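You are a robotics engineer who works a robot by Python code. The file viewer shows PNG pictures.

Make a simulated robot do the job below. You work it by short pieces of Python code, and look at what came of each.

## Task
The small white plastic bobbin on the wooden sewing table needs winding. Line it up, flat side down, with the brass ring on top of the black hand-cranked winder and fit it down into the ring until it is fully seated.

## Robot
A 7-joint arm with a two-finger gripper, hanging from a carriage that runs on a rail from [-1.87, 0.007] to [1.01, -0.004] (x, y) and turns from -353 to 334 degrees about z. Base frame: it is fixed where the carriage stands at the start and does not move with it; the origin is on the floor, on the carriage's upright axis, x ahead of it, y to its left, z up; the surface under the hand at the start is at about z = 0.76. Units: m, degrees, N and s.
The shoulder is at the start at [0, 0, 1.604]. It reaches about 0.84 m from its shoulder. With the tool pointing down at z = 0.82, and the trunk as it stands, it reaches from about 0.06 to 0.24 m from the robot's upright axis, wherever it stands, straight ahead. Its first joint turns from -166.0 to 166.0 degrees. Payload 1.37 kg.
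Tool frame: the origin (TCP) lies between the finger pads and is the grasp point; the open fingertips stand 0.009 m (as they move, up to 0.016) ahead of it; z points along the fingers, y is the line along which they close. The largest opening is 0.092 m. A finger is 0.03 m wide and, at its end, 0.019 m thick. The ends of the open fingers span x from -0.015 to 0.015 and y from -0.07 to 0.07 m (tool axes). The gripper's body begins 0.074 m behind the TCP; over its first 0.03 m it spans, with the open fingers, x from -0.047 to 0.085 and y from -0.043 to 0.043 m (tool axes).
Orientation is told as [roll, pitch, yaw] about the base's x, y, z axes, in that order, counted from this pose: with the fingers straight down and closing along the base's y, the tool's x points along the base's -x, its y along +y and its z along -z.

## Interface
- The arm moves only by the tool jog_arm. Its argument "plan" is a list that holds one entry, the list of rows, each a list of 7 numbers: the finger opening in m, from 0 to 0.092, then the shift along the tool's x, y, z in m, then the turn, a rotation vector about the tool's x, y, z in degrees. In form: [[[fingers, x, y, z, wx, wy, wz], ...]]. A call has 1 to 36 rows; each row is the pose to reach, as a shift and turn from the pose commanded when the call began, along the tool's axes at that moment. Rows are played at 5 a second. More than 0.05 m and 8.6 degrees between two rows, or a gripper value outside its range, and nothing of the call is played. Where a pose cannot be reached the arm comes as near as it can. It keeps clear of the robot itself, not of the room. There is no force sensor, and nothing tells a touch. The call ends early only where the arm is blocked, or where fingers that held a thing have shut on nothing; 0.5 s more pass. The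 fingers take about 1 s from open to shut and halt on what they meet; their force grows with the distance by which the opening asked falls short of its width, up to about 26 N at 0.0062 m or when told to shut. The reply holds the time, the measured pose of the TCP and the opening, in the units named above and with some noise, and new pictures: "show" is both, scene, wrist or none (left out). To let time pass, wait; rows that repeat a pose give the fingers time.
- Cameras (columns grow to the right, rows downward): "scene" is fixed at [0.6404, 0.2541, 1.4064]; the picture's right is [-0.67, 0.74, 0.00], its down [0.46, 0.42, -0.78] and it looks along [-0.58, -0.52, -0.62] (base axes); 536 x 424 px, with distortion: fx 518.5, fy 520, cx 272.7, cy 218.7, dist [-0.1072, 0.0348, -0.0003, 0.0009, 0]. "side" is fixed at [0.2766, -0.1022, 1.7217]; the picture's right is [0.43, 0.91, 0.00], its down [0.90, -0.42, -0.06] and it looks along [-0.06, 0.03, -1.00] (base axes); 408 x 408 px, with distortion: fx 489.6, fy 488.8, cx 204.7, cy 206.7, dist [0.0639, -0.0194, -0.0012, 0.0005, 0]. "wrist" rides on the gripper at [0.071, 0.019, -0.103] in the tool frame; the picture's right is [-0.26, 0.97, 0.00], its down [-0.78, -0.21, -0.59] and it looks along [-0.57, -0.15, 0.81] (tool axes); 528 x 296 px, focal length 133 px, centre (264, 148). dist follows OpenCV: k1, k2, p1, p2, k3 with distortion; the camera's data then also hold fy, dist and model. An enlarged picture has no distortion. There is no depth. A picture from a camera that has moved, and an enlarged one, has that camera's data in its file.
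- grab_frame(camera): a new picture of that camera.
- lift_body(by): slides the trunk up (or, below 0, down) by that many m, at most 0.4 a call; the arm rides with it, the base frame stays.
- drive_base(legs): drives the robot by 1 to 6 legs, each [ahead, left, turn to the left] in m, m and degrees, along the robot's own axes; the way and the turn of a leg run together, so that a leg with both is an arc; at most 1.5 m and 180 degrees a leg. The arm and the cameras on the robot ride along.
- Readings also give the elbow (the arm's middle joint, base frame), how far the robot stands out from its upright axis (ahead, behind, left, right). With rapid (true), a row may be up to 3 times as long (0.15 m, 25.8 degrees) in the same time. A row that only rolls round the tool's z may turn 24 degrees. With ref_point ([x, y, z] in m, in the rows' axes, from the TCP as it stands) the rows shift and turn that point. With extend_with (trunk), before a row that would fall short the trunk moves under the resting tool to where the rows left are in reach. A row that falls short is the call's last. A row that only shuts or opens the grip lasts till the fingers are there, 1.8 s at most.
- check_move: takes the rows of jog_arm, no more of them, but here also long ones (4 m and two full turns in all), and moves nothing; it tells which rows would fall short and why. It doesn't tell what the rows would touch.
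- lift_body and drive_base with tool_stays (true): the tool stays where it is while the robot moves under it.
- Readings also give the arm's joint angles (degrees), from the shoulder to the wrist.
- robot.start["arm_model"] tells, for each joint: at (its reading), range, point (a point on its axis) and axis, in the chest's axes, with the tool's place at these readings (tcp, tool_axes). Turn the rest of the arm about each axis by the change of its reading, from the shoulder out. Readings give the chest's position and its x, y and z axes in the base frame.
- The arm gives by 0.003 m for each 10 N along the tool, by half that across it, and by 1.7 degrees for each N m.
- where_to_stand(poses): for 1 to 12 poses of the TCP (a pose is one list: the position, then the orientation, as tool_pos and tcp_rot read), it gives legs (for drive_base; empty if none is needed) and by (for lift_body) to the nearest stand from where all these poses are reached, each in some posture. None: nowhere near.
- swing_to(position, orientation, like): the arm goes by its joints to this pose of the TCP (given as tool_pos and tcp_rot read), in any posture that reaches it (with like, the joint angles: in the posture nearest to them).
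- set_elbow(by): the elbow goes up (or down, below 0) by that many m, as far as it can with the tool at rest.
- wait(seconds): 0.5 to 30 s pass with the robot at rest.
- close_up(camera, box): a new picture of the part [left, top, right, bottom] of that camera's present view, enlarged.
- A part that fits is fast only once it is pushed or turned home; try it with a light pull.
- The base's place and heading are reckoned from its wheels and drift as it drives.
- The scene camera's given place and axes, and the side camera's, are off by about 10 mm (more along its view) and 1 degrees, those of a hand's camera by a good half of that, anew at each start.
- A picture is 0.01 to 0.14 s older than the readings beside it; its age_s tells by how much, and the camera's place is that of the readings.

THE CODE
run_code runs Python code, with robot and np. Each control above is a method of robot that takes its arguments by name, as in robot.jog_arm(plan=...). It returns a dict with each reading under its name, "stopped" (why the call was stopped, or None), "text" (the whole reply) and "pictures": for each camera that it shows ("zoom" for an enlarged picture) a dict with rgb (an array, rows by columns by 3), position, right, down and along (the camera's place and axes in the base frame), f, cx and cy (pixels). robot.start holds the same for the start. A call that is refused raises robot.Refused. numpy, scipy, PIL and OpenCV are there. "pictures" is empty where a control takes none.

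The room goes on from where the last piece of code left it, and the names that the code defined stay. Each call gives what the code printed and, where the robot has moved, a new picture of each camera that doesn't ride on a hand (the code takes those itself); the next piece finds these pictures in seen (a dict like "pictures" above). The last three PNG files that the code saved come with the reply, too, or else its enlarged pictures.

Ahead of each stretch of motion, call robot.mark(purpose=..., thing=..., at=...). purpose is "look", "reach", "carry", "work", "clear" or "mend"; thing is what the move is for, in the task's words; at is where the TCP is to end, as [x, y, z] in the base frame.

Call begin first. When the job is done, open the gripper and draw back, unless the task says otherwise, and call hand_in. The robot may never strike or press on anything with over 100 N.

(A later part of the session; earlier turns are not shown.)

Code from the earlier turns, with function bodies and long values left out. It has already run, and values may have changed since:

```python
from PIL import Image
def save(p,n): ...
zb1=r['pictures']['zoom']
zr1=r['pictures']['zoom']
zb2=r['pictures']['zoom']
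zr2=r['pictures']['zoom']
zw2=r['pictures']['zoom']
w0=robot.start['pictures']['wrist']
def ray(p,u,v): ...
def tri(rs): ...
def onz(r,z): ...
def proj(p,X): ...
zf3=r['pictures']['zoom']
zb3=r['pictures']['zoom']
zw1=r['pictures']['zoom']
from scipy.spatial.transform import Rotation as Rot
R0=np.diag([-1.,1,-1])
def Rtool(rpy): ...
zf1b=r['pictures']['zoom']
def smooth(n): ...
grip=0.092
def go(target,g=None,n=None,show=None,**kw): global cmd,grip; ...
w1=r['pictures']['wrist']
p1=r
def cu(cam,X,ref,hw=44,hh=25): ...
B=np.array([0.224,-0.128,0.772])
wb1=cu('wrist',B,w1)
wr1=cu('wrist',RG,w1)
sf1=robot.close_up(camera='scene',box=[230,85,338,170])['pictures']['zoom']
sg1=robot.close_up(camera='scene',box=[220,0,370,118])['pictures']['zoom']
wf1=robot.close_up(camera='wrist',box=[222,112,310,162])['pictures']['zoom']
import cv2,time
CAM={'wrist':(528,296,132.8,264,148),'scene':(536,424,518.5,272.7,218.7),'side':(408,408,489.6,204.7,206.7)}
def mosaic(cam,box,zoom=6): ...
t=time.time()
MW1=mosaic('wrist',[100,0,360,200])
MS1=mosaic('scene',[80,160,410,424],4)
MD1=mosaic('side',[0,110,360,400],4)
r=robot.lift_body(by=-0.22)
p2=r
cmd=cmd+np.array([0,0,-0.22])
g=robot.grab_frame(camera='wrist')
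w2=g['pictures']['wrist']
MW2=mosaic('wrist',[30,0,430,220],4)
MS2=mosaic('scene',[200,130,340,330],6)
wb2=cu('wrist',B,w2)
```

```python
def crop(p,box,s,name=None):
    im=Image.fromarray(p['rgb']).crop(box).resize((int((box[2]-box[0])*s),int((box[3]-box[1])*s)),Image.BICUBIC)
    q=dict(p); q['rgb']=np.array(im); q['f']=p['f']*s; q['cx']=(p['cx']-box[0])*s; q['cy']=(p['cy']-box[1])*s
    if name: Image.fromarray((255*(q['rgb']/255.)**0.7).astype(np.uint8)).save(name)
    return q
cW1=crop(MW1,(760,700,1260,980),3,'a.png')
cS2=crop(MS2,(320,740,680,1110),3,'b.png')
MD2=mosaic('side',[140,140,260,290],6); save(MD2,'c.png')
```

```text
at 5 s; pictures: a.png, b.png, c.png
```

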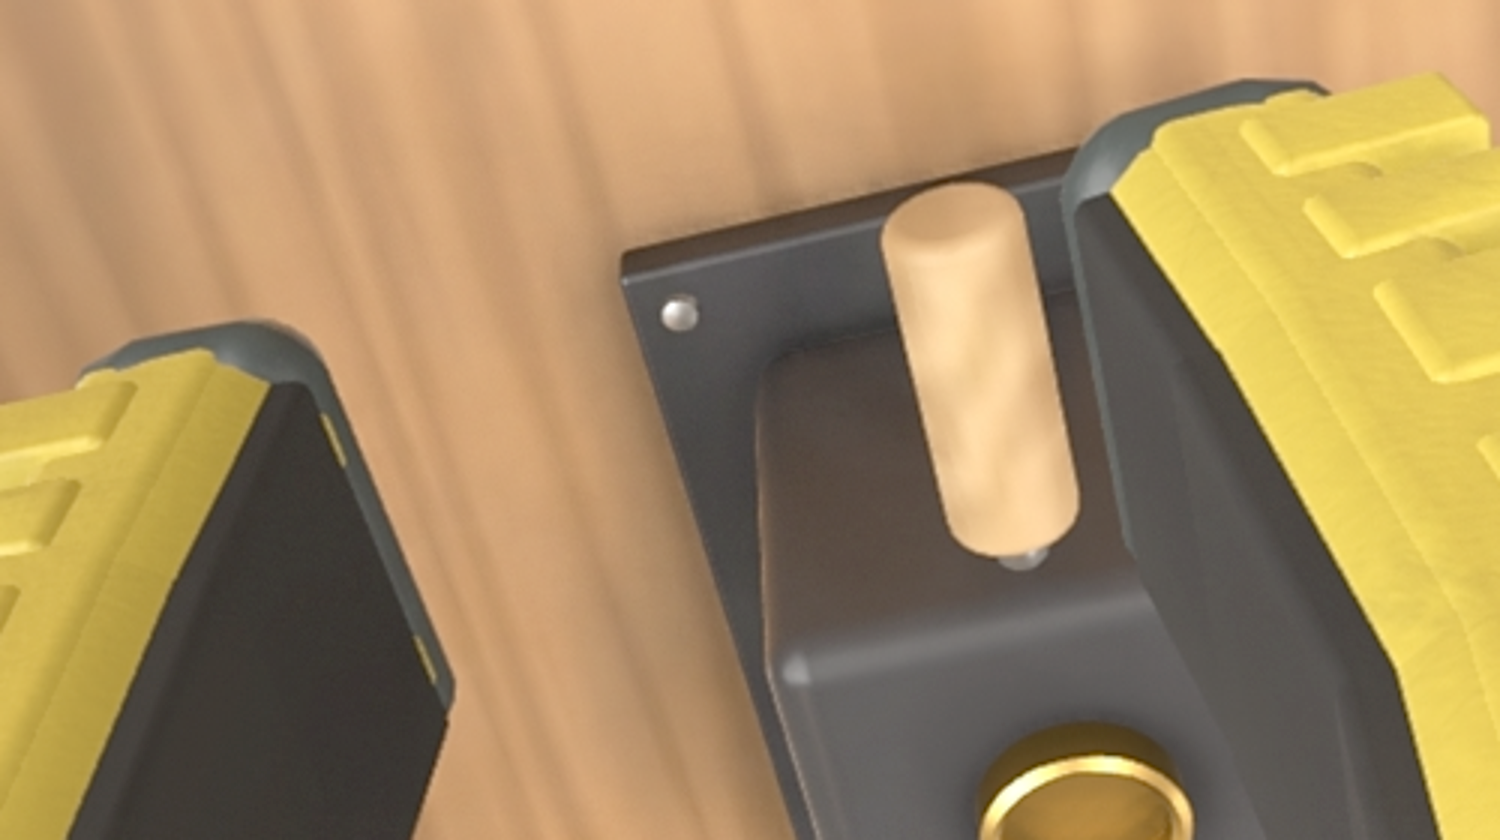

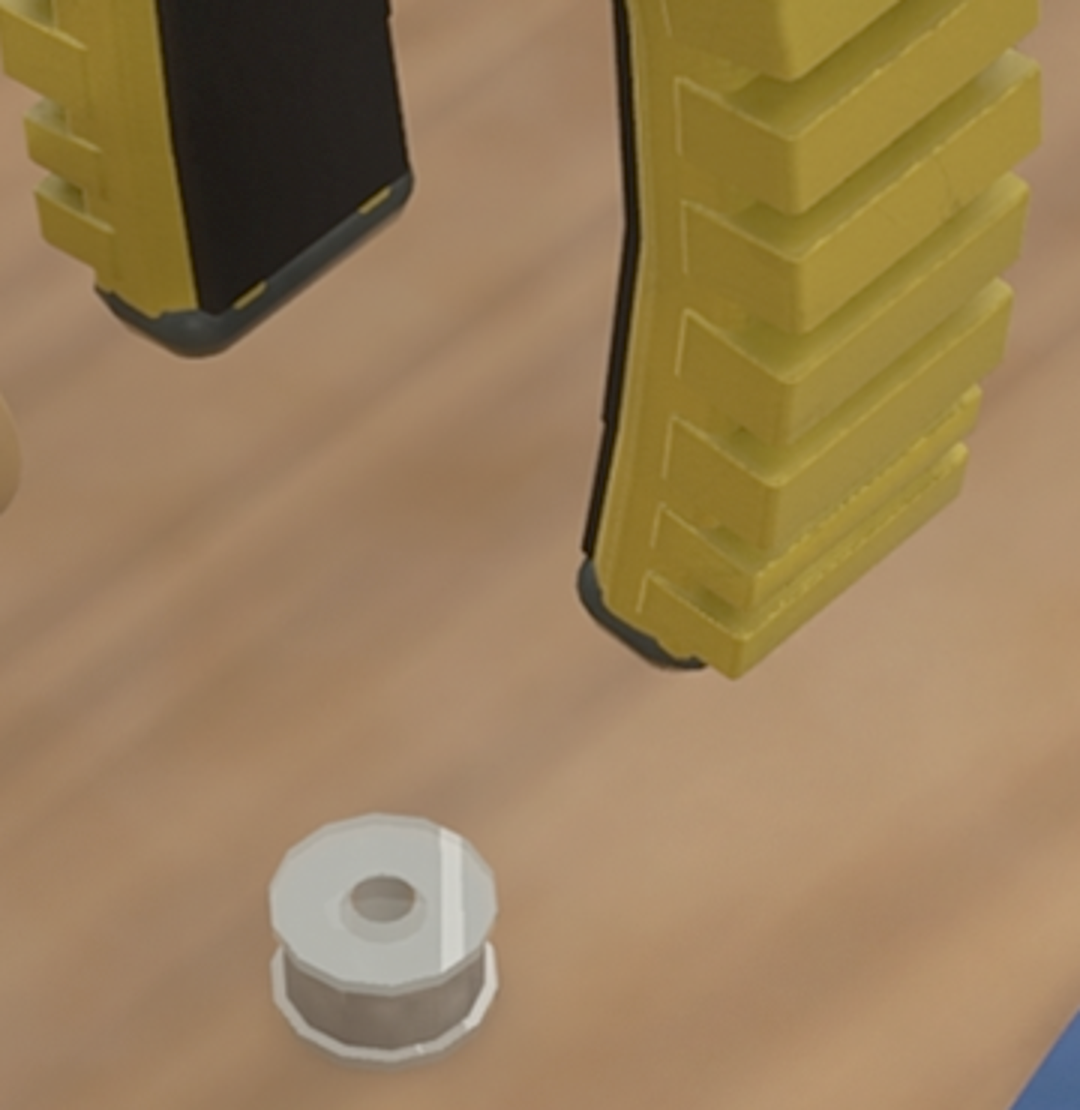

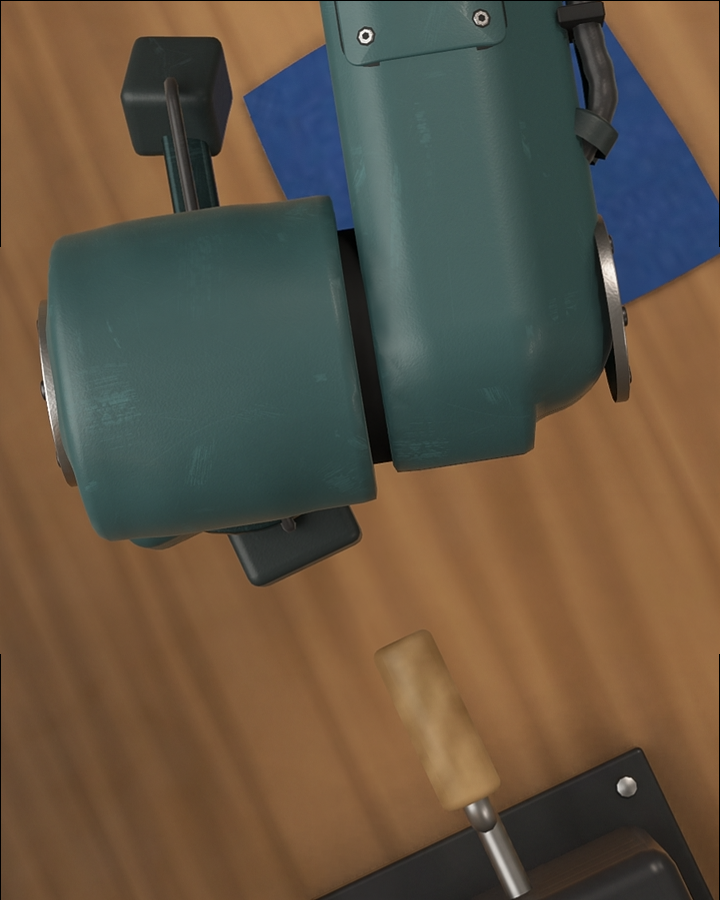

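```python
from scipy.optimize import least_squares
# wrist camera nominal in tool frame
def camtool(p,pos,rpy):
    R=Rtool(rpy); return R.T@(p['position']-np.array(pos)), R.T@np.c_[p['right'],p['down'],p['along']]
for p,r_ in ((w0,robot.start),(w1,p1),(w2,p2)): print(*camtool(p,r_['tool_pos'],r_['tcp_rot']))
def orth(M):
    u,s,v=np.linalg.svd(M); return u@v
tc0=np.array([0.0715,0.0193,-0.1025]); Rc0=orth(camtool(w0,robot.start['tool_pos'],[0,0,0])[1])
FIX={'scene':(zb1['position'],orth(np.c_[zb1['right'],zb1['down'],zb1['along']])),'side':(zb2['position'],orth(np.c_[zb2['right'],zb2['down'],zb2['along']]))}
poses={0:(robot.start['tool_pos'],robot.start['tcp_rot']),1:(p1['tool_pos'],p1['tcp_rot']),2:(p2['tool_pos'],p2['tcp_rot'])}
obs=[]
def add(cam,pose,p,d,sig=1.0,s=1):
    for k,(u,v) in d.items(): obs.append((cam,pose,k,(u/s-p['cx'])/p['f'],(v/s-p['cy'])/p['f'],sig/s/p['f']))
add('wrist',1,MW1,dict(teal=(97,347),yellow=(217,340),black=(197,498),red=(497,617),purple=(498,679),blue=(465,710),orange=(405,691),beige=(374,636),green=(323,655),grey=(359,708),pink=(440,743),white=(394,756),A=(1028,166),B=(1352,36),C=(1375,405),D=(1107,491),bob=(986,524),s1=(987,805),ring=(1122,977)))
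add('scene',None,MS1,dict(teal=(547,57),yellow=(594,98),black=(464,95),red=(470,236),purple=(404,246),blue=(355,234),orange=(351,200),beige=(400,179),green=(359,156),grey=(313,179),pink=(303,225),white=(267,202),A=(1043,491),B=(1286,629),C=(1139,829),D=(883,665),bob=(778,574),ring=(404,710),s2=(635,889),s4=(75,1026)))
add('side',None,MD1,dict(teal=(26,409),yellow=(119,388),black=(57,512),red=(291,572),purple=(280,636),blue=(242,676),orange=(186,666),beige=(172,612),green=(118,642),grey=(136,694),pink=(207,720),white=(156,745),s1=(791,733),s2=(978,644),s4=(933,1038),ring=(951.5,811.5)))
add('side',None,zb2,dict(bob=(203,206.5),D=(384,131))); add('side',None,MD2,dict(A=(244,95),s2=(626,787)))
add('scene',None,cS2,dict(bob=(383,898)),3)
add('wrist',2,MW2,dict(red=(275,633),purple=(306,693),blue=(279,720),orange=(191,704),beige=(118,652),green=(63,670),grey=(143,719),pink=(262,749),white=(213,761),D=(1090,449),C=(1462,347),bob=(936,491),s1=(937,751)))
add('wrist',2,wb2,dict(bob=(258.5,160),D=(486,96)))
add('wrist',0,w0,dict(teal=(444,131),yellow=(484,129),black=(456,178),A=(737,73),B=(855,35),C=(825,148)),1.5,2)
add('wrist',0,zb3,dict(bob=(268,150),D=(384,118)))
add('wrist',0,zf3,dict(red=(239,17),purple=(231,42),blue=(215,53),orange=(195,46),beige=(192,26),green=(170,32),grey=(175,52),pink=(200,65),white=(181,70)),1.5)
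for k in (1,2): add('wrist',k,cW1,{'T:m:+-':(334,440),'T:m:--':(426,660),'T:c:+-':(303,384),'T:c:--':(449,714),'T:c:++':(1080,205),'T:c:-+':(1131,548)},6)
add('scene',2,cS2,{'T:m:+-':(375,200),'T:m:--':(250,295),'T:c:+-':(409,170),'T:c:--':(216,314),'T:c:-+':(584,552)},4)
add('scene',1,sf1,{'T:m:+-':(207,288),'T:m:--':(166,309),'T:s:-+':(360,56),'T:s:++':(406,32)},2)
add('scene',2,MS2,{'T:s:-+':(594,678),'T:s:++':(639,643)},1.5)
add('scene',0,zf1b,{'T:s:-+':(335,176),'T:s:++':(375,161)},2)
TP0={'m':[0.009,0.019,0.01],'c':[0.014,0.019,0.01],'s':[0.008,0.043,-0.078]}
def BA():
    names=sorted({o[2] for o in obs if not o[2].startswith('T:')}); tn=sorted({o[2].split(':')[1] for o in obs if o[2].startswith('T:')}); pk=sorted(poses)
    def unpack(x):
        S={}
        S['scene']=(FIX['scene'][0]+x[0:3],Rot.from_rotvec(x[3:6]).as_matrix()@FIX['scene'][1])
        S['side']=(FIX['side'][0]+x[6:9],Rot.from_rotvec(x[9:12]).as_matrix()@FIX['side'][1])
        S['wt']=(tc0+x[12:15],Rot.from_rotvec(x[15:18]).as_matrix()@Rc0)
        i=18; S['pose']={}
        for k in pk:
            S['pose'][k]=(np.array(poses[k][0])+x[i:i+3],Rot.from_rotvec(x[i+3:i+6]).as_matrix()@Rtool(poses[k][1])); i+=6
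        S['L']={}
        for n in names: S['L'][n]=x[i:i+3]; i+=3
        S['T']={}
        for n in tn: S['T'][n]=x[i:i+3]; i+=3
        return S
    def res(x):
        S=unpack(x); out=[]
        for cam,k,n,a,b,s in obs:
            o,R=campose(S,cam,k)
            if n.startswith('T:'):
                _,m,sg=n.split(':'); q=S['T'][m]*np.array([1 if sg[0]=='+' else -1,1 if sg[1]=='+' else -1,1]); X=S['pose'][k][0]+S['pose'][k][1]@q
            else: X=S['L'][n]
            c=R.T@(X-o); out+=[(c[0]/c[2]-a)/s,(c[1]/c[2]-b)/s]
        sg=np.r_[[.01]*3,[.015]*3,[.01]*3,[.015]*3,[.005]*3,[.008]*3,([.0005]*3+[.001]*3)*len(pk)]
        return np.r_[out,x[:len(sg)]/sg]
    x0=np.zeros(18+6*len(pk)+3*len(names)+3*len(tn)); S=unpack(x0); i=18+6*len(pk)
    for n in names:
        rs=[]
        for cam,k,m,a,b,s in obs:
            if m==n:
                o,R=campose(S,cam,k); d=R@[a,b,1]; rs.append((o,d/np.linalg.norm(d)))
        x0[i:i+3]=tri(rs)[0]; i+=3
    for n in tn: x0[i:i+3]=TP0[n]; i+=3
    sol=least_squares(res,x0,loss='soft_l1',x_scale=0.001)
    S=unpack(sol.x); rr=sol.fun[:2*len(obs)].reshape(-1,2)
    print('rms',np.sqrt((rr**2).mean()),'bad',[(o[:3],np.round(e,1)) for o,e in zip(obs,rr) if np.abs(e).max()>2.5])
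    sd=np.sqrt(np.diag(np.linalg.inv(sol.jac.T@sol.jac)))
    print('cam d',sol.x[:18+6*len(pk)].reshape(-1,6)); print('sd wrist',sd[12:18])
    i=18+6*len(pk)
    for n in names+tn:
        if n in('bob','ring','A','B','C','D','s1','s2','s4','red','teal') or n in tn: print(n,sol.x[i:i+3],sd[i:i+3])
        i+=3
    return S
def campose(S,cam,k):
    if cam!='wrist': return S[cam]
    P,R=S['pose'][k]; return P+R@S['wt'][0],R@S['wt'][1]
S=BA()
def fixp(p,cam,k=None):
    o,R=S['wt'] if (cam=='wrist' and k is None) else campose(S,cam,k)
    q=dict(p); q.update(position=o,right=R[:,0],down=R[:,1],along=R[:,2]); return q
```

```text
[ 0.0709  0.0178 -0.102 ] [[-0.2635 -0.7797 -0.568 ]
 [ 0.9647 -0.2125 -0.1558]
 [ 0.0008 -0.589   0.8081]]
[ 0.0725  0.0201 -0.1024] [[-0.2632 -0.7792 -0.5688]
 [ 0.9647 -0.2129 -0.1548]
 [-0.0005 -0.5895  0.8078]]
[ 0.0723  0.0195 -0.1027] [[-0.2629 -0.7789 -0.5694]
 [ 0.9648 -0.2127 -0.1545]
 [-0.0007 -0.5899  0.8074]]
rms 0.5206620081340688 bad [(('wrist', 1, 'T:c:-+'), array([2.1, 2.9])), (('wrist', 2, 'T:c:-+'), array([2.1, 2.9]))]
cam d [[ 0.0038 -0.0027 -0.0059 -0.0087 -0.0051  0.0021]
 [ 0.0027 -0.0041  0.007  -0.0071  0.0017 -0.0055]
 [ 0.001  -0.0034  0.0002  0.0006 -0.0029 -0.0043]
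 [-0.0001 -0.0003 -0.0001 -0.0009  0.0002  0.0006]
 [ 0.      0.0002 -0.0003 -0.0003 -0.0002 -0.0006]
 [ 0.0001  0.0001  0.0004  0.0012  0.      0.0001]]
sd wrist [0.0005 0.0004 0.0044 0.0024 0.0029 0.0028]
A [ 0.1105 -0.0863  0.7641] [0.0008 0.0008 0.0047]
B [0.1073 0.0309 0.7638] [0.0009 0.0009 0.0047]
C [0.2247 0.0409 0.7644] [0.0008 0.0009 0.0046]
D [ 0.2282 -0.0768  0.7639] [0.0007 0.0007 0.0046]
bob [ 0.2259 -0.1334  0.773 ] [0.0006 0.0006 0.0046]
red [ 0.1978 -0.3462  0.8172] [0.0008 0.0008 0.0046]
ring [ 0.418  -0.1165  0.8805] [0.0008 0.0008 0.0046]
s1 [ 0.3686 -0.1712  0.7731] [0.001  0.0008 0.0047]
s2 [ 0.3687 -0.0714  0.7751] [0.0009 0.0008 0.0046]
s4 [ 0.5279 -0.1719  0.7745] [0.0012 0.0012 0.0047]
teal [ 0.0752 -0.4268  0.8174] [0.001  0.0012 0.0047]
c [0.0118 0.0208 0.0069] [0.0002 0.0002 0.0045]
m [0.0079 0.0207 0.0071] [0.0002 0.0002 0.0045]
s [ 0.0083  0.0412 -0.0841] [0.0003 0.0006 0.0044]
at 5 s; pictures: none, as the robot has not moved
```

```python
from PIL import ImageDraw
def overlay(p,circs,name,pts=(),gam=0.7):
    im=Image.fromarray((255*(p['rgb']/255.)**gam).astype(np.uint8)); d=ImageDraw.Draw(im)
    for c,r,col in circs:
        for a in np.linspace(0,2*np.pi,60,endpoint=False):
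            u,v=proj(p,np.array(c)+r*np.array([np.cos(a),np.sin(a),0])); d.ellipse([u-1,v-1,u+1,v+1],fill=col)
    for X,col in pts:
        u,v=proj(p,X); d.ellipse([u-3,v-3,u+3,v+3],fill=col)
    im.save(name)
Bb=S['L']['bob']; Rg=S['L']['ring']; ez=np.array([0,0,1.])
q=crop(fixp(zr1,'scene'),(170,100,390,300),4)
overlay(q,[(Rg,0.0172,'red'),(Rg,0.0152,'cyan'),(Rg-0.0015*ez,0.0137,'blue'),(Rg-0.008*ez,0.0137,'green'),(Rg-0.01*ez,0.0172,'red')],'a.png')
q=fixp(cS2,'scene'); overlay(q,[(Bb,0.0105,'red'),(Bb-0.0117*ez,0.0105,'blue')],'b.png')
P2,R2=S['pose'][2]
def onplane(r,ax,val):
    o,d=r; return o+d*(val-o[ax])/d[ax]
for uv in [(216,314),(197,305),(160,313),(96,287),(110,312),(190,356),(225,350),(40,235),(35,190),(584,552),(578,590),(600,625),(670,668),(705,667),(735,680),(624,235),(604,425)]:
    print(uv,R2.T@(onplane(ray(q,*uv),0,P2[0]+0.0125)-P2))
qw=fixp(cW1,'wrist')
for uv in [(303,384),(270,382),(210,350),(250,321),(290,328),(322,355),(130,341),(80,375),(1080,205),(1063,190),(1090,135),(1240,80),(1315,82),(1440,75)]:
    print(uv,onplane(ray(qw,*uv),0,0.0125))
print('thread',tri([ray(fixp(zr1,'scene'),230,214),ray(fixp(zr2,'side'),232,251)]))
print('crank tip',tri([ray(fixp(zw1,'scene'),400,66),ray(fixp(zw2,'side'),101,45)]))
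q=crop(fixp(zr2,'side'),(120,115,300,295),4)
overlay(q,[(Rg,0.0172,'red'),(Rg,0.0152,'cyan'),(Rg-0.0015*ez,0.0137,'blue'),(Rg-0.008*ez,0.0137,'green')],'c.png')
```

```text
(216, 314) [-0.0125 -0.0205  0.0059]
(197, 305) [-0.0125 -0.0228  0.0062]
(160, 313) [-0.0125 -0.0272  0.0101]
(96, 287) [-0.0125 -0.0349  0.0119]
(110, 312) [-0.0125 -0.0333  0.0139]
(190, 356) [-0.0125 -0.0238  0.013 ]
(225, 350) [-0.0125 -0.0196  0.0095]
(40, 235) [-0.0125 -0.0416  0.0099]
(35, 190) [-0.0125 -0.042   0.0048]
(584, 552) [-0.0125  0.0213  0.0063]
(578, 590) [-0.0125  0.0207  0.0113]
(600, 625) [-0.0125  0.0232  0.0137]
(670, 668) [-0.0125  0.0309  0.0135]
(705, 667) [-0.0125  0.0347  0.0107]
(735, 680) [-0.0125  0.0379  0.01  ]
(624, 235) [-0.0126  0.0254 -0.0327]
(604, 425) [-0.0125  0.0234 -0.0099]
(303, 384) [ 0.0125 -0.0206  0.0057]
(270, 382) [ 0.0125 -0.0226  0.0068]
(210, 350) [ 0.0125 -0.0269  0.0119]
(250, 321) [ 0.0125 -0.0249  0.0142]
(290, 328) [ 0.0125 -0.0222  0.0123]
(322, 355) [ 0.0125 -0.0198  0.0084]
(130, 341) [ 0.0125 -0.0323  0.0152]
(80, 375) [ 0.0125 -0.0348  0.0126]
(1080, 205) [0.0125 0.021  0.0055]
(1063, 190) [0.0125 0.0204 0.0074]
(1090, 135) [0.0125 0.0225 0.0125]
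(1240, 80) [0.0125 0.0308 0.0147]
(1315, 82) [0.0125 0.0343 0.0125]
(1440, 75) [0.0125 0.04   0.0101]
thread (array([ 0.4301, -0.1163,  0.8839]), [np.float64(0.00010383502914075368), np.float64(0.00010383502914070813)])
crank tip (array([ 0.293 , -0.1153,  0.897 ]), [np.float64(0.0006735433193643465), np.float64(0.0006735433193643621)])
at 5 s; pictures: a.png, b.png, c.png
```

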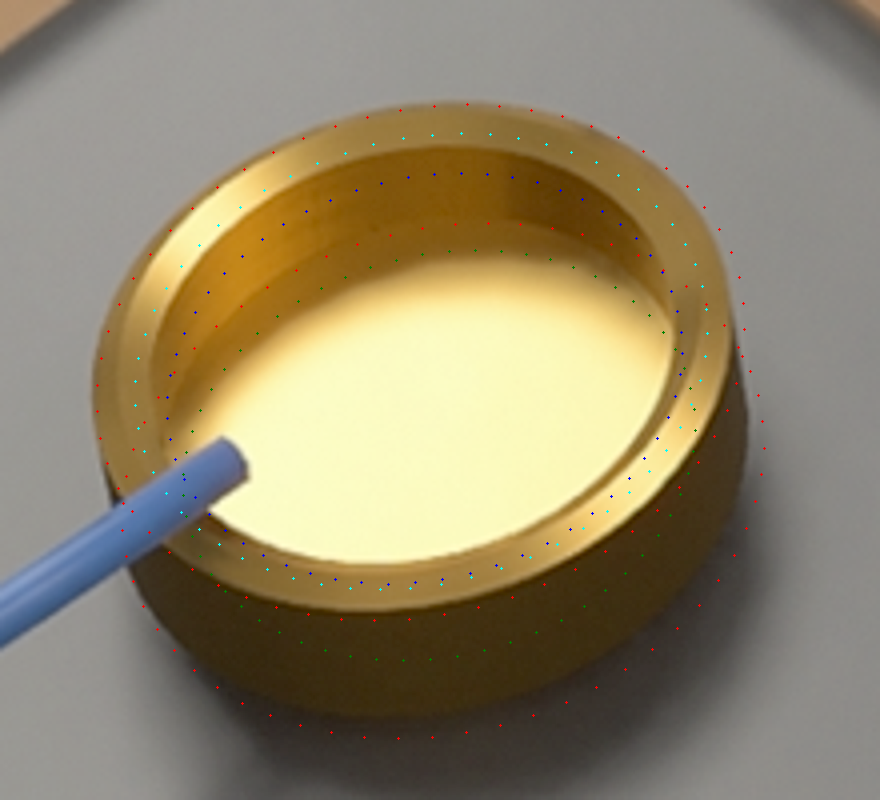

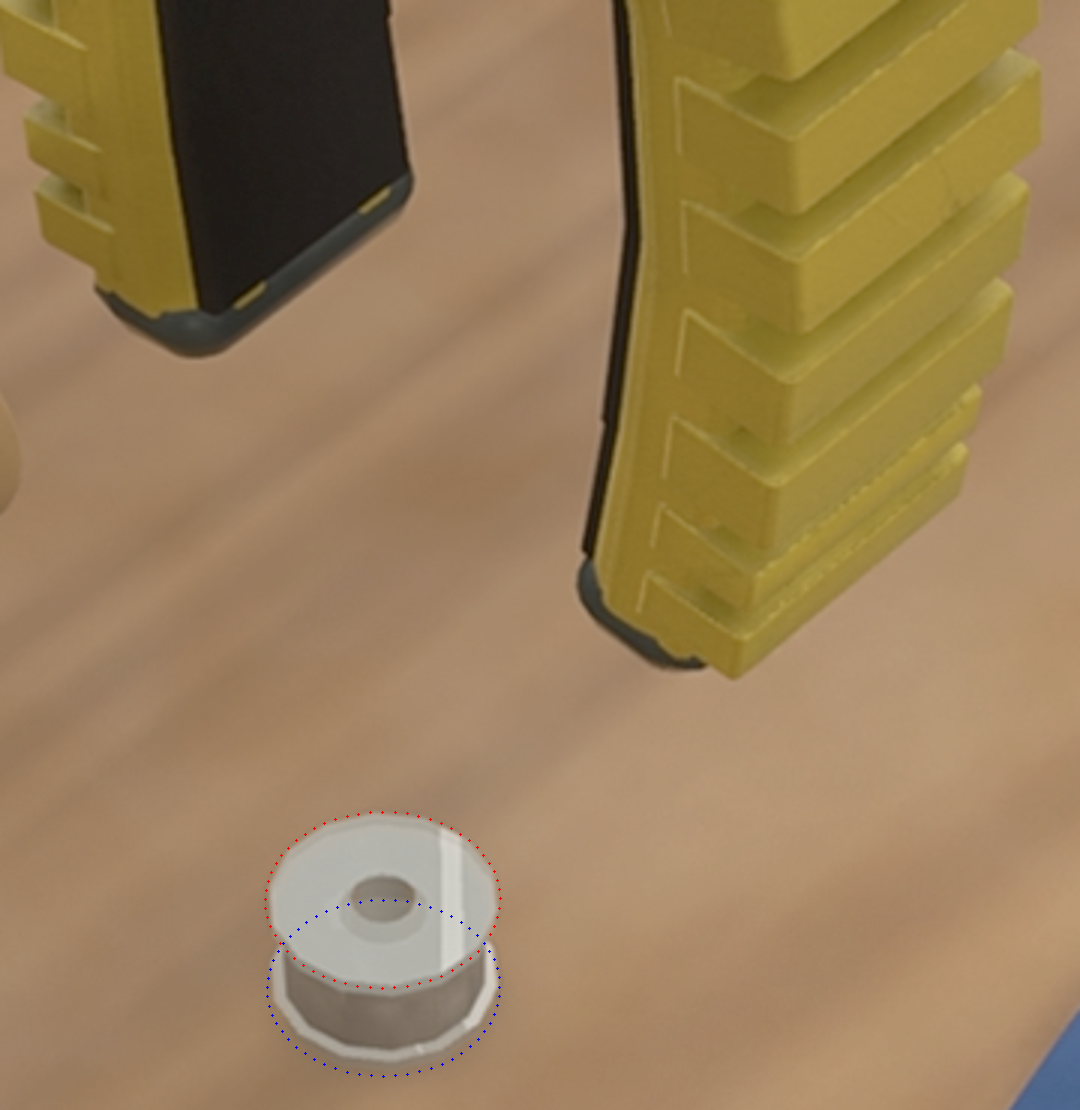

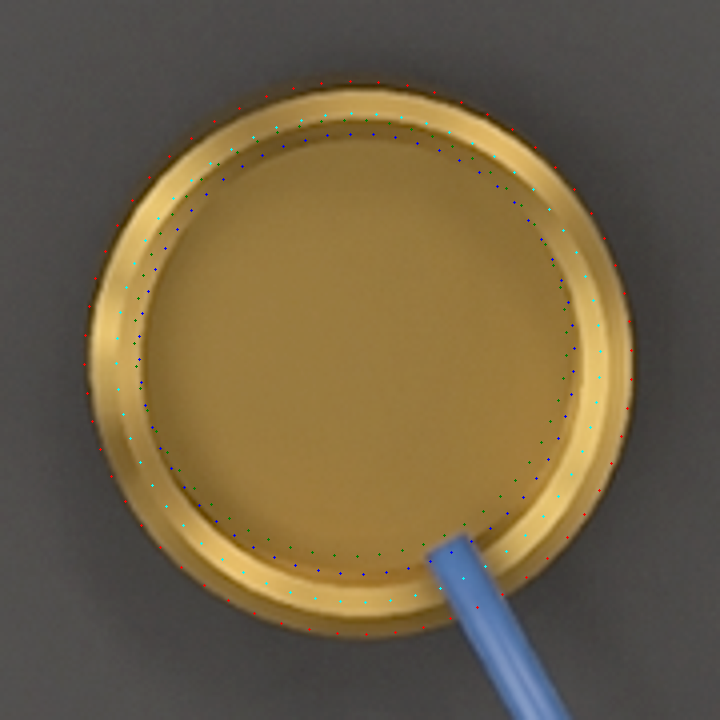

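```python
off=cmd-P2; print(off)
robot.mark(purpose='reach',thing='white plastic bobbin',at=[0.226,-0.1334,0.779])
r=go(np.array([Bb[0],Bb[1],0.7815])+off,g=0.029,n=7,show='wrist'); p3=r; w3=r['pictures']['wrist']
MW3=mosaic('wrist',[222,105,310,165],6); cW3=crop(MW3,(0,0,528,360),2.5,'a.png')
MS3=mosaic('scene',[235,265,324,335],6); cS3=crop(MS3,(60,30,460,400),3,'b.png')
```

```text
[0.0004 0.0007 0.0002]
time_s: 7.0
tool_pos: [0.2272, -0.1339, 0.7807]
tcp_rot: [0.2, 0.1, 0.0]
grip_width: 0.0303
joint angles: [17.5, -18.0, 12.7, 87.7, 0.2, -82.4, -17.4]
elbow: [-0.0256, 0.0077, 1.0788]
joints allow a turn about the tool's z of: [190.0, -150.0]
trunk travel left (down, up): [-0.423, 0.237]
robot x, y, heading: [0.0007, -0.0027, -0.1]
stands out: [0.316, 0.119, 0.094, 0.177]
chest position: [-0.0001, -0.0002, 1.3846]
chest axes: [[1.0, 0.0, 0.0], [0.0, 1.0, 0.0], [0.0, 0.0, 1.0]] None
at 7 s; pictures: scene, side, a.png, b.png
```

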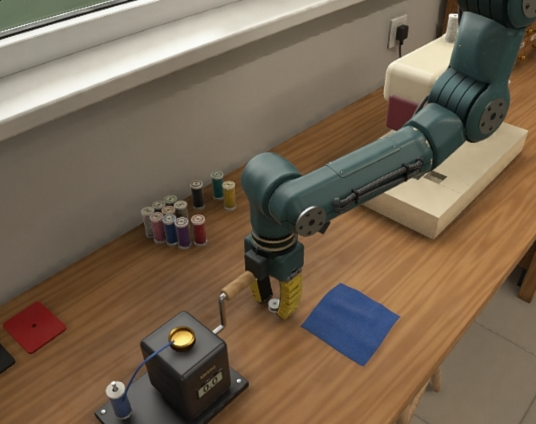

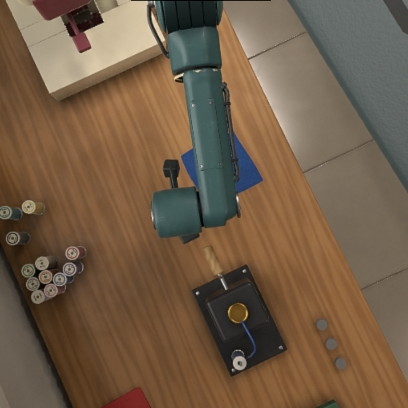

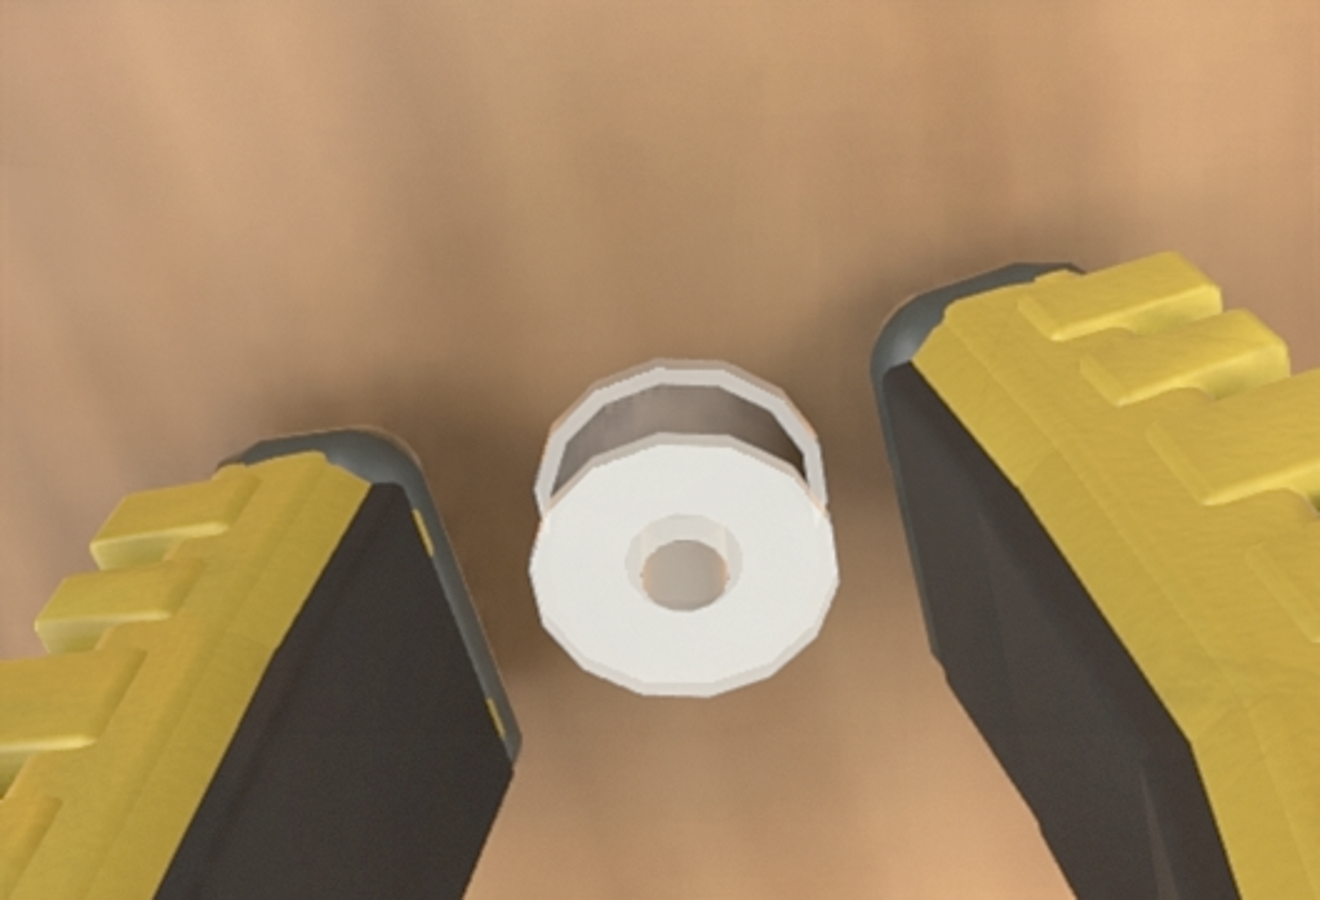

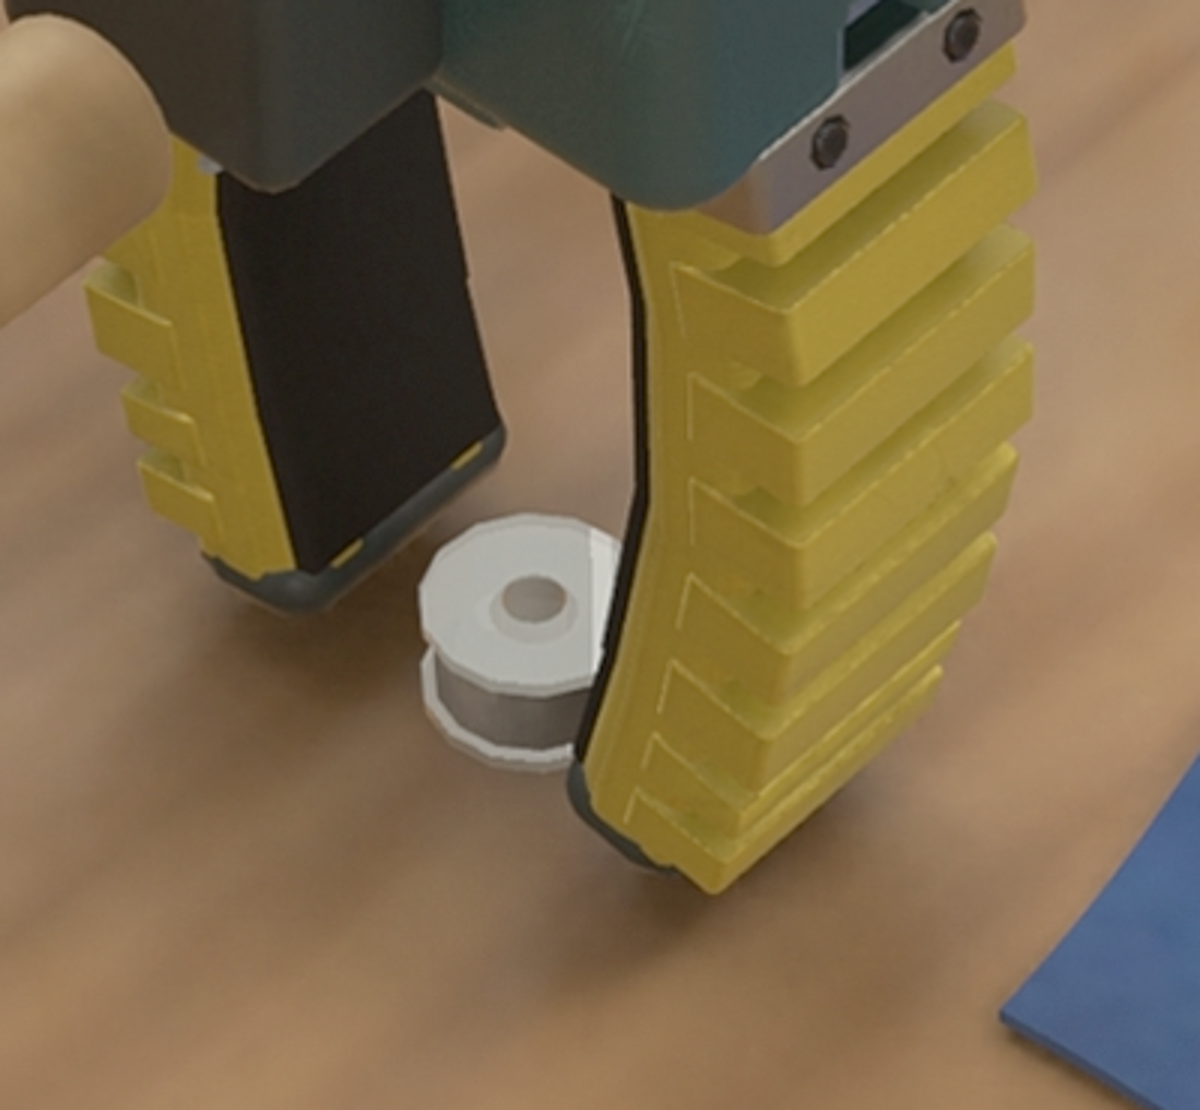

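```python
poses[3]=(p3['tool_pos'],p3['tcp_rot'])
add('wrist',3,cW3,{'bob':(684,576),'T:m3:+-':(423,532),'T:m3:--':(495,717),'T:c3:+-':(400,486),'T:c3:--':(515,766),'T:c3:++':(885,373)},4)
add('scene',3,cS3,{'bob':(535,599),'T:m3:+-':(467,455),'T:m3:--':(347,553),'T:c3:+-':(501,423),'T:c3:--':(315,573),'T:c3:-+':(574,760),'T:s:-+':(830,142),'T:s:++':(961,35)},4)
TP0['m3']=[.008,.015,.006]; TP0['c3']=[.012,.015,.006]
S=BA(); P3,R3=S['pose'][3]; Bb=S['L']['bob']; Rg=S['L']['ring']
print('bobbin in tool',R3.T@(Bb-P3),P3,cmd)
q=fixp(cS3,'scene')
for uv in [(315,573),(203,557),(225,585),(295,615),(330,605),(574,760),(567,790),(580,825),(640,868),(675,872),(715,893),(634,490),(604,648)]:
    print(uv,R3.T@(onplane(ray(q,*uv),0,P3[0]+0.0125)-P3))
qw=fixp(cW3,'wrist',3)
overlay(qw,[(Bb,0.01025,'red'),(Bb-0.011*ez,0.01025,'blue')],'a.png',gam=1.5)
```

```text
rms 0.5284030299191687 bad [(('wrist', 1, 'T:c:-+'), array([2.4, 3. ])), (('wrist', 2, 'T:c:-+'), array([2.4, 3. ]))]
cam d [[ 0.0018 -0.0028 -0.0047 -0.0093 -0.009   0.0028]
 [ 0.0008 -0.0036  0.0067 -0.008  -0.0014 -0.005 ]
 [ 0.0014 -0.0035  0.0005  0.0012 -0.0074 -0.0049]
 [-0.0001 -0.0002 -0.0001 -0.0008  0.0002  0.0005]
 [-0.0001  0.0001 -0.0001 -0.0004 -0.0001 -0.0006]
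 [ 0.0009 -0.0001  0.0008  0.0015 -0.0002  0.0002]
 [-0.0004  0.0002 -0.0002 -0.0001  0.0002 -0.0001]]
sd wrist [0.0005 0.0003 0.0044 0.002  0.0028 0.0025]
A [ 0.1118 -0.0867  0.7642] [0.0008 0.0006 0.0045]
B [0.1085 0.0303 0.7639] [0.0009 0.0007 0.0045]
C [0.2258 0.0404 0.7649] [0.0009 0.0007 0.0045]
D [ 0.2294 -0.0772  0.7645] [0.0007 0.0005 0.0045]
bob [ 0.227  -0.1337  0.7736] [0.0007 0.0004 0.0045]
red [ 0.1989 -0.3463  0.8177] [0.0007 0.0007 0.0045]
ring [ 0.4185 -0.1166  0.8818] [0.0007 0.0007 0.0045]
s1 [ 0.3696 -0.1714  0.7745] [0.0009 0.0007 0.0046]
s2 [ 0.3696 -0.0717  0.7762] [0.0008 0.0007 0.0045]
s4 [ 0.5287 -0.172   0.7762] [0.001  0.001  0.0046]
teal [ 0.0765 -0.4269  0.8175] [0.001  0.0011 0.0046]
c [0.0119 0.0208 0.0067] [0.0002 0.0002 0.0044]
c3 [0.0121 0.0156 0.0054] [0.0002 0.0002 0.0044]
m [0.0079 0.0208 0.007 ] [0.0002 0.0002 0.0044]
m3 [0.0079 0.0155 0.006 ] [0.0002 0.0002 0.0044]
s [ 0.0082  0.0413 -0.0842] [0.0002 0.0005 0.0044]
bobbin in tool [-0.0003 -0.      0.0069] [ 0.2268 -0.1337  0.7805] [ 0.2263 -0.1327  0.7817]
(315, 573) [-0.0125 -0.0152  0.0044]
(203, 557) [-0.0125 -0.0294  0.0127]
(225, 585) [-0.0125 -0.0268  0.0145]
(295, 615) [-0.0125 -0.0179  0.012 ]
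(330, 605) [-0.0125 -0.0134  0.0074]
(574, 760) [-0.0125  0.0159  0.0058]
(567, 790) [-0.0125  0.015   0.0105]
(580, 825) [-0.0125  0.0165  0.0139]
(640, 868) [-0.0125  0.0236  0.0142]
(675, 872) [-0.0125  0.0277  0.0115]
(715, 893) [-0.0125  0.0324  0.0107]
(634, 490) [-0.0124  0.0233 -0.0339]
(604, 648) [-0.0125  0.0197 -0.0114]
at 7 s; pictures: a.png
```

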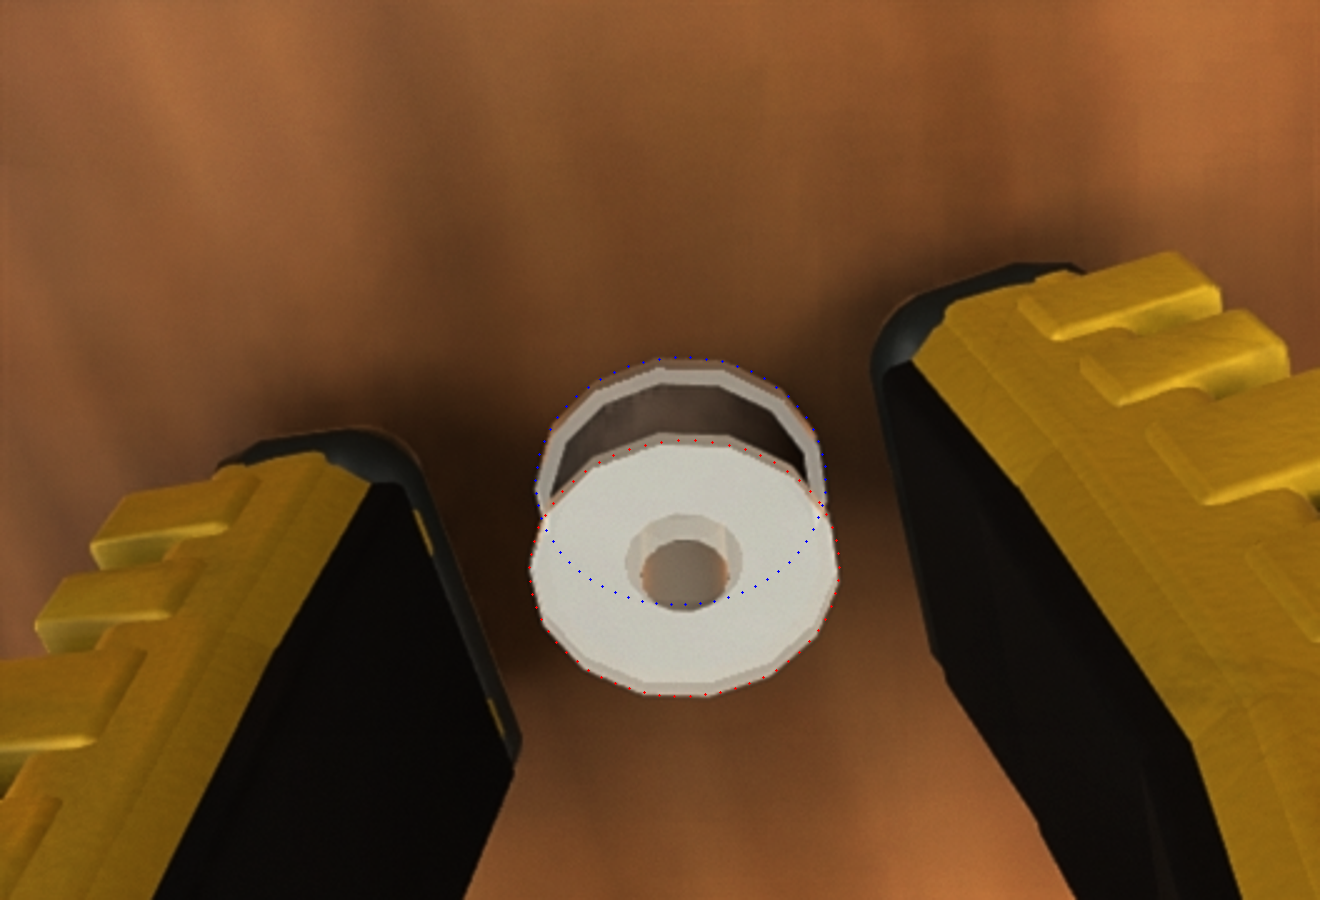

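```python
def rows_abs(lst,**kw):
    global cmd,grip
    rows=[[float(g),*map(float,R0.T@(np.array(p)-cmd)),0,0,0] for g,p in lst]
    r=robot.jog_arm(plan=[rows],**kw); cmd=np.array(lst[-1][1],float); grip=lst[-1][0]
    print({k:r[k] for k in('time_s','tool_pos','tcp_rot','grip_width','stopped')},'cmd',cmd); return r
c=cmd.copy()
r=rows_abs([(0.029,c-0.002*ez),(0.025,c-0.0028*ez),(0.016,c-0.0028*ez)],show='wrist'); p4=r
MW4=mosaic('wrist',[222,105,310,165],6); cW4=crop(MW4,(0,0,528,360),2.5,'a.png')
MS4=mosaic('scene',[235,265,324,335],6); cS4=crop(MS4,(60,30,460,400),3,'b.png')
```

```text
{'time_s': 8.2, 'tool_pos': [0.2261, -0.1324, 0.7779], 'tcp_rot': [0.2, 0.1, 0.0], 'grip_width': 0.0164, 'stopped': None} cmd [ 0.2263 -0.1327  0.7789]
at 8 s; pictures: scene, side, a.png, b.png
```

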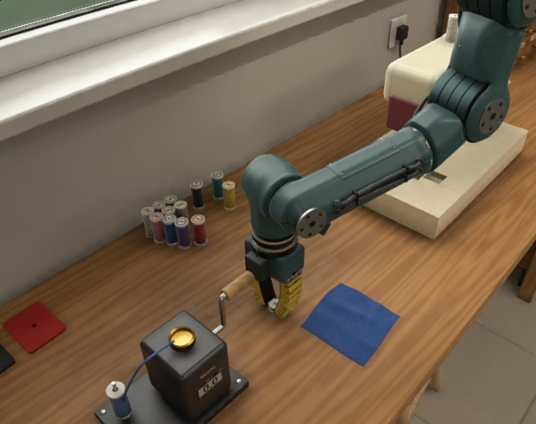

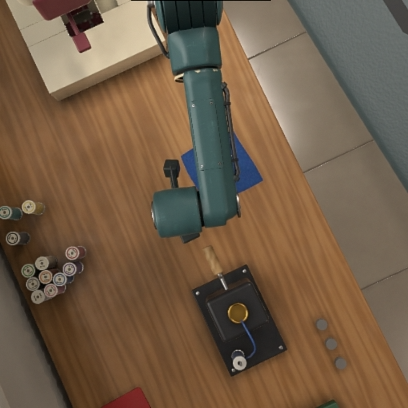

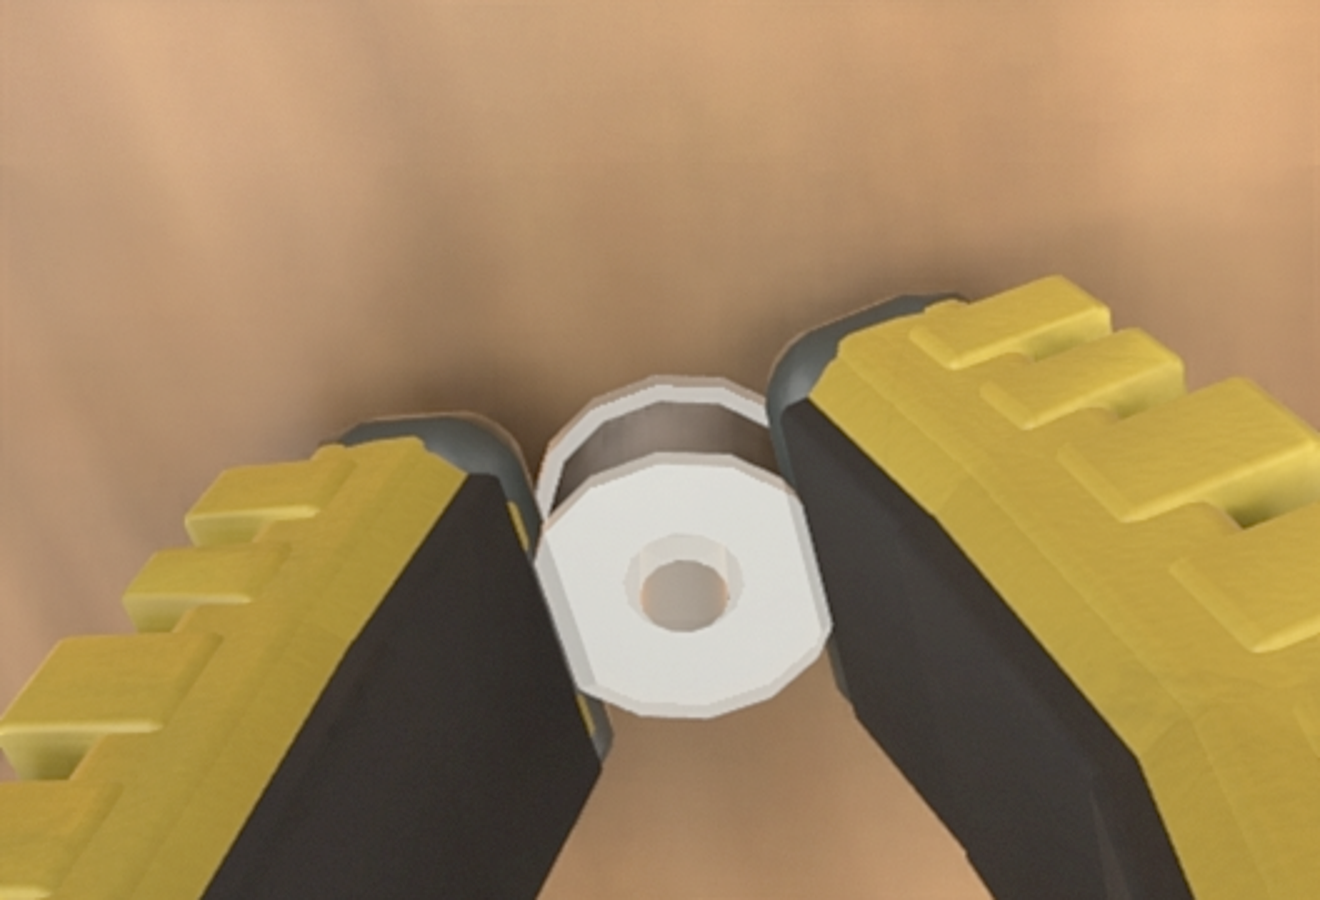

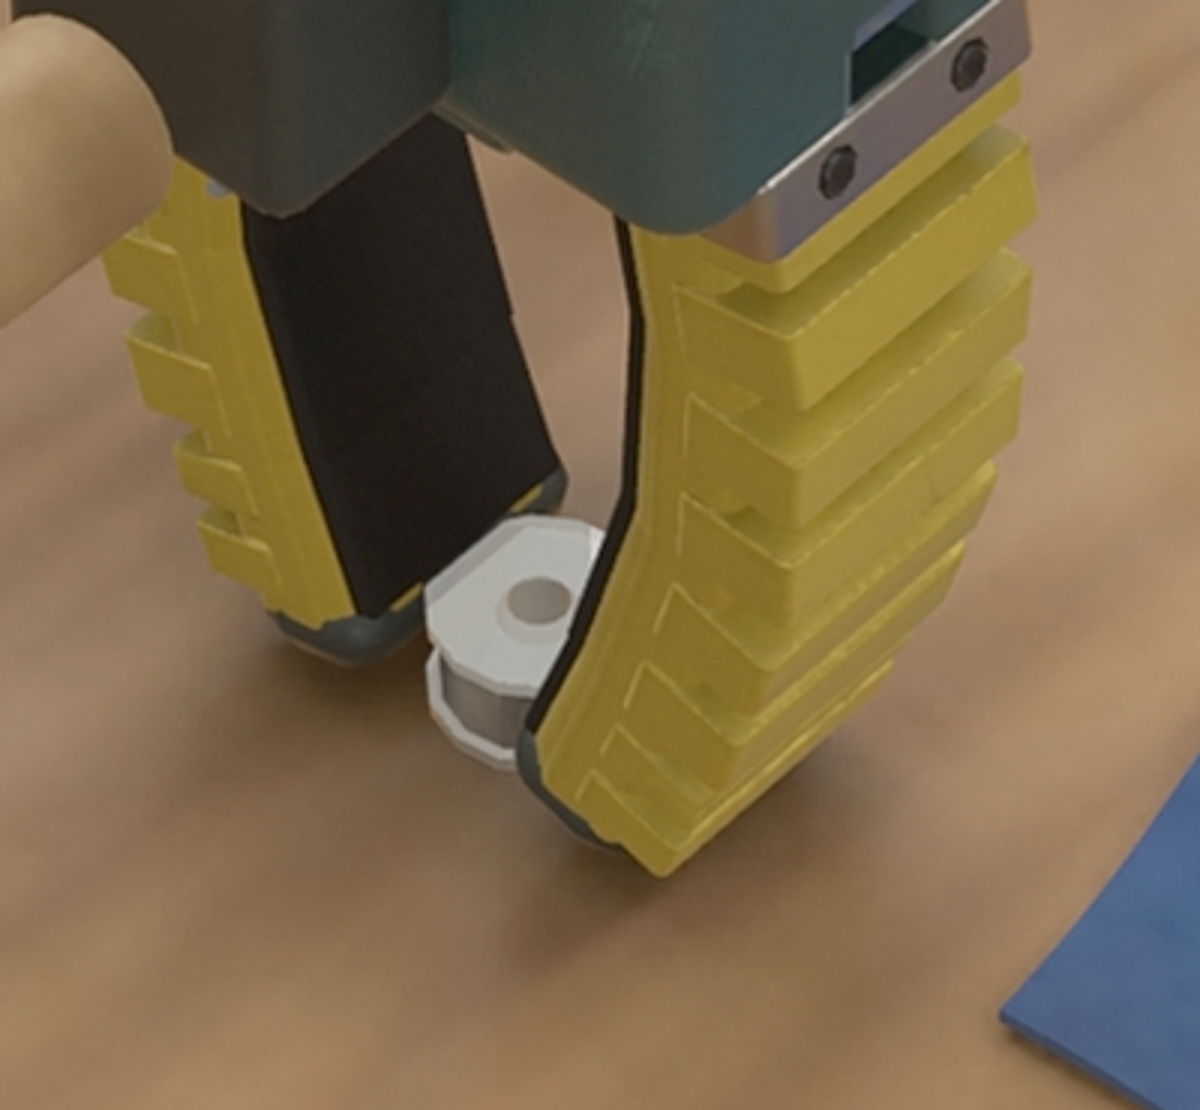

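```python
robot.mark(purpose='carry',thing='white plastic bobbin',at=[0.4185,-0.1166,0.893])
r=go(cmd+0.015*ez,n=3,show='wrist'); p5=r
MW5=mosaic('wrist',[222,105,310,165],6); cW5=crop(MW5,(0,0,528,360),2.5,'a.png')
MS5=mosaic('scene',[235,260,324,330],6); cS5=crop(MS5,(60,30,460,400),3,'b.png')
```

```text
time_s: 9.1
tool_pos: [0.2256, -0.1339, 0.7932]
tcp_rot: [0.2, 0.0, 0.0]
grip_width: 0.0164
joint angles: [17.4, -19.1, 13.9, 89.8, 0.1, -84.6, -17.4]
elbow: [-0.0306, 0.0094, 1.0771]
joints allow a turn about the tool's z of: [190.0, -150.0]
trunk travel left (down, up): [-0.423, 0.237]
robot x, y, heading: [0.0007, -0.0027, -0.1]
stands out: [0.316, 0.123, 0.094, 0.176]
chest position: [-0.0001, -0.0002, 1.3846]
chest axes: [[1.0, 0.0, 0.0], [0.0, 1.0, 0.0], [0.0, 0.0, 1.0]] None
at 9 s; pictures: scene, side, a.png, b.png
```

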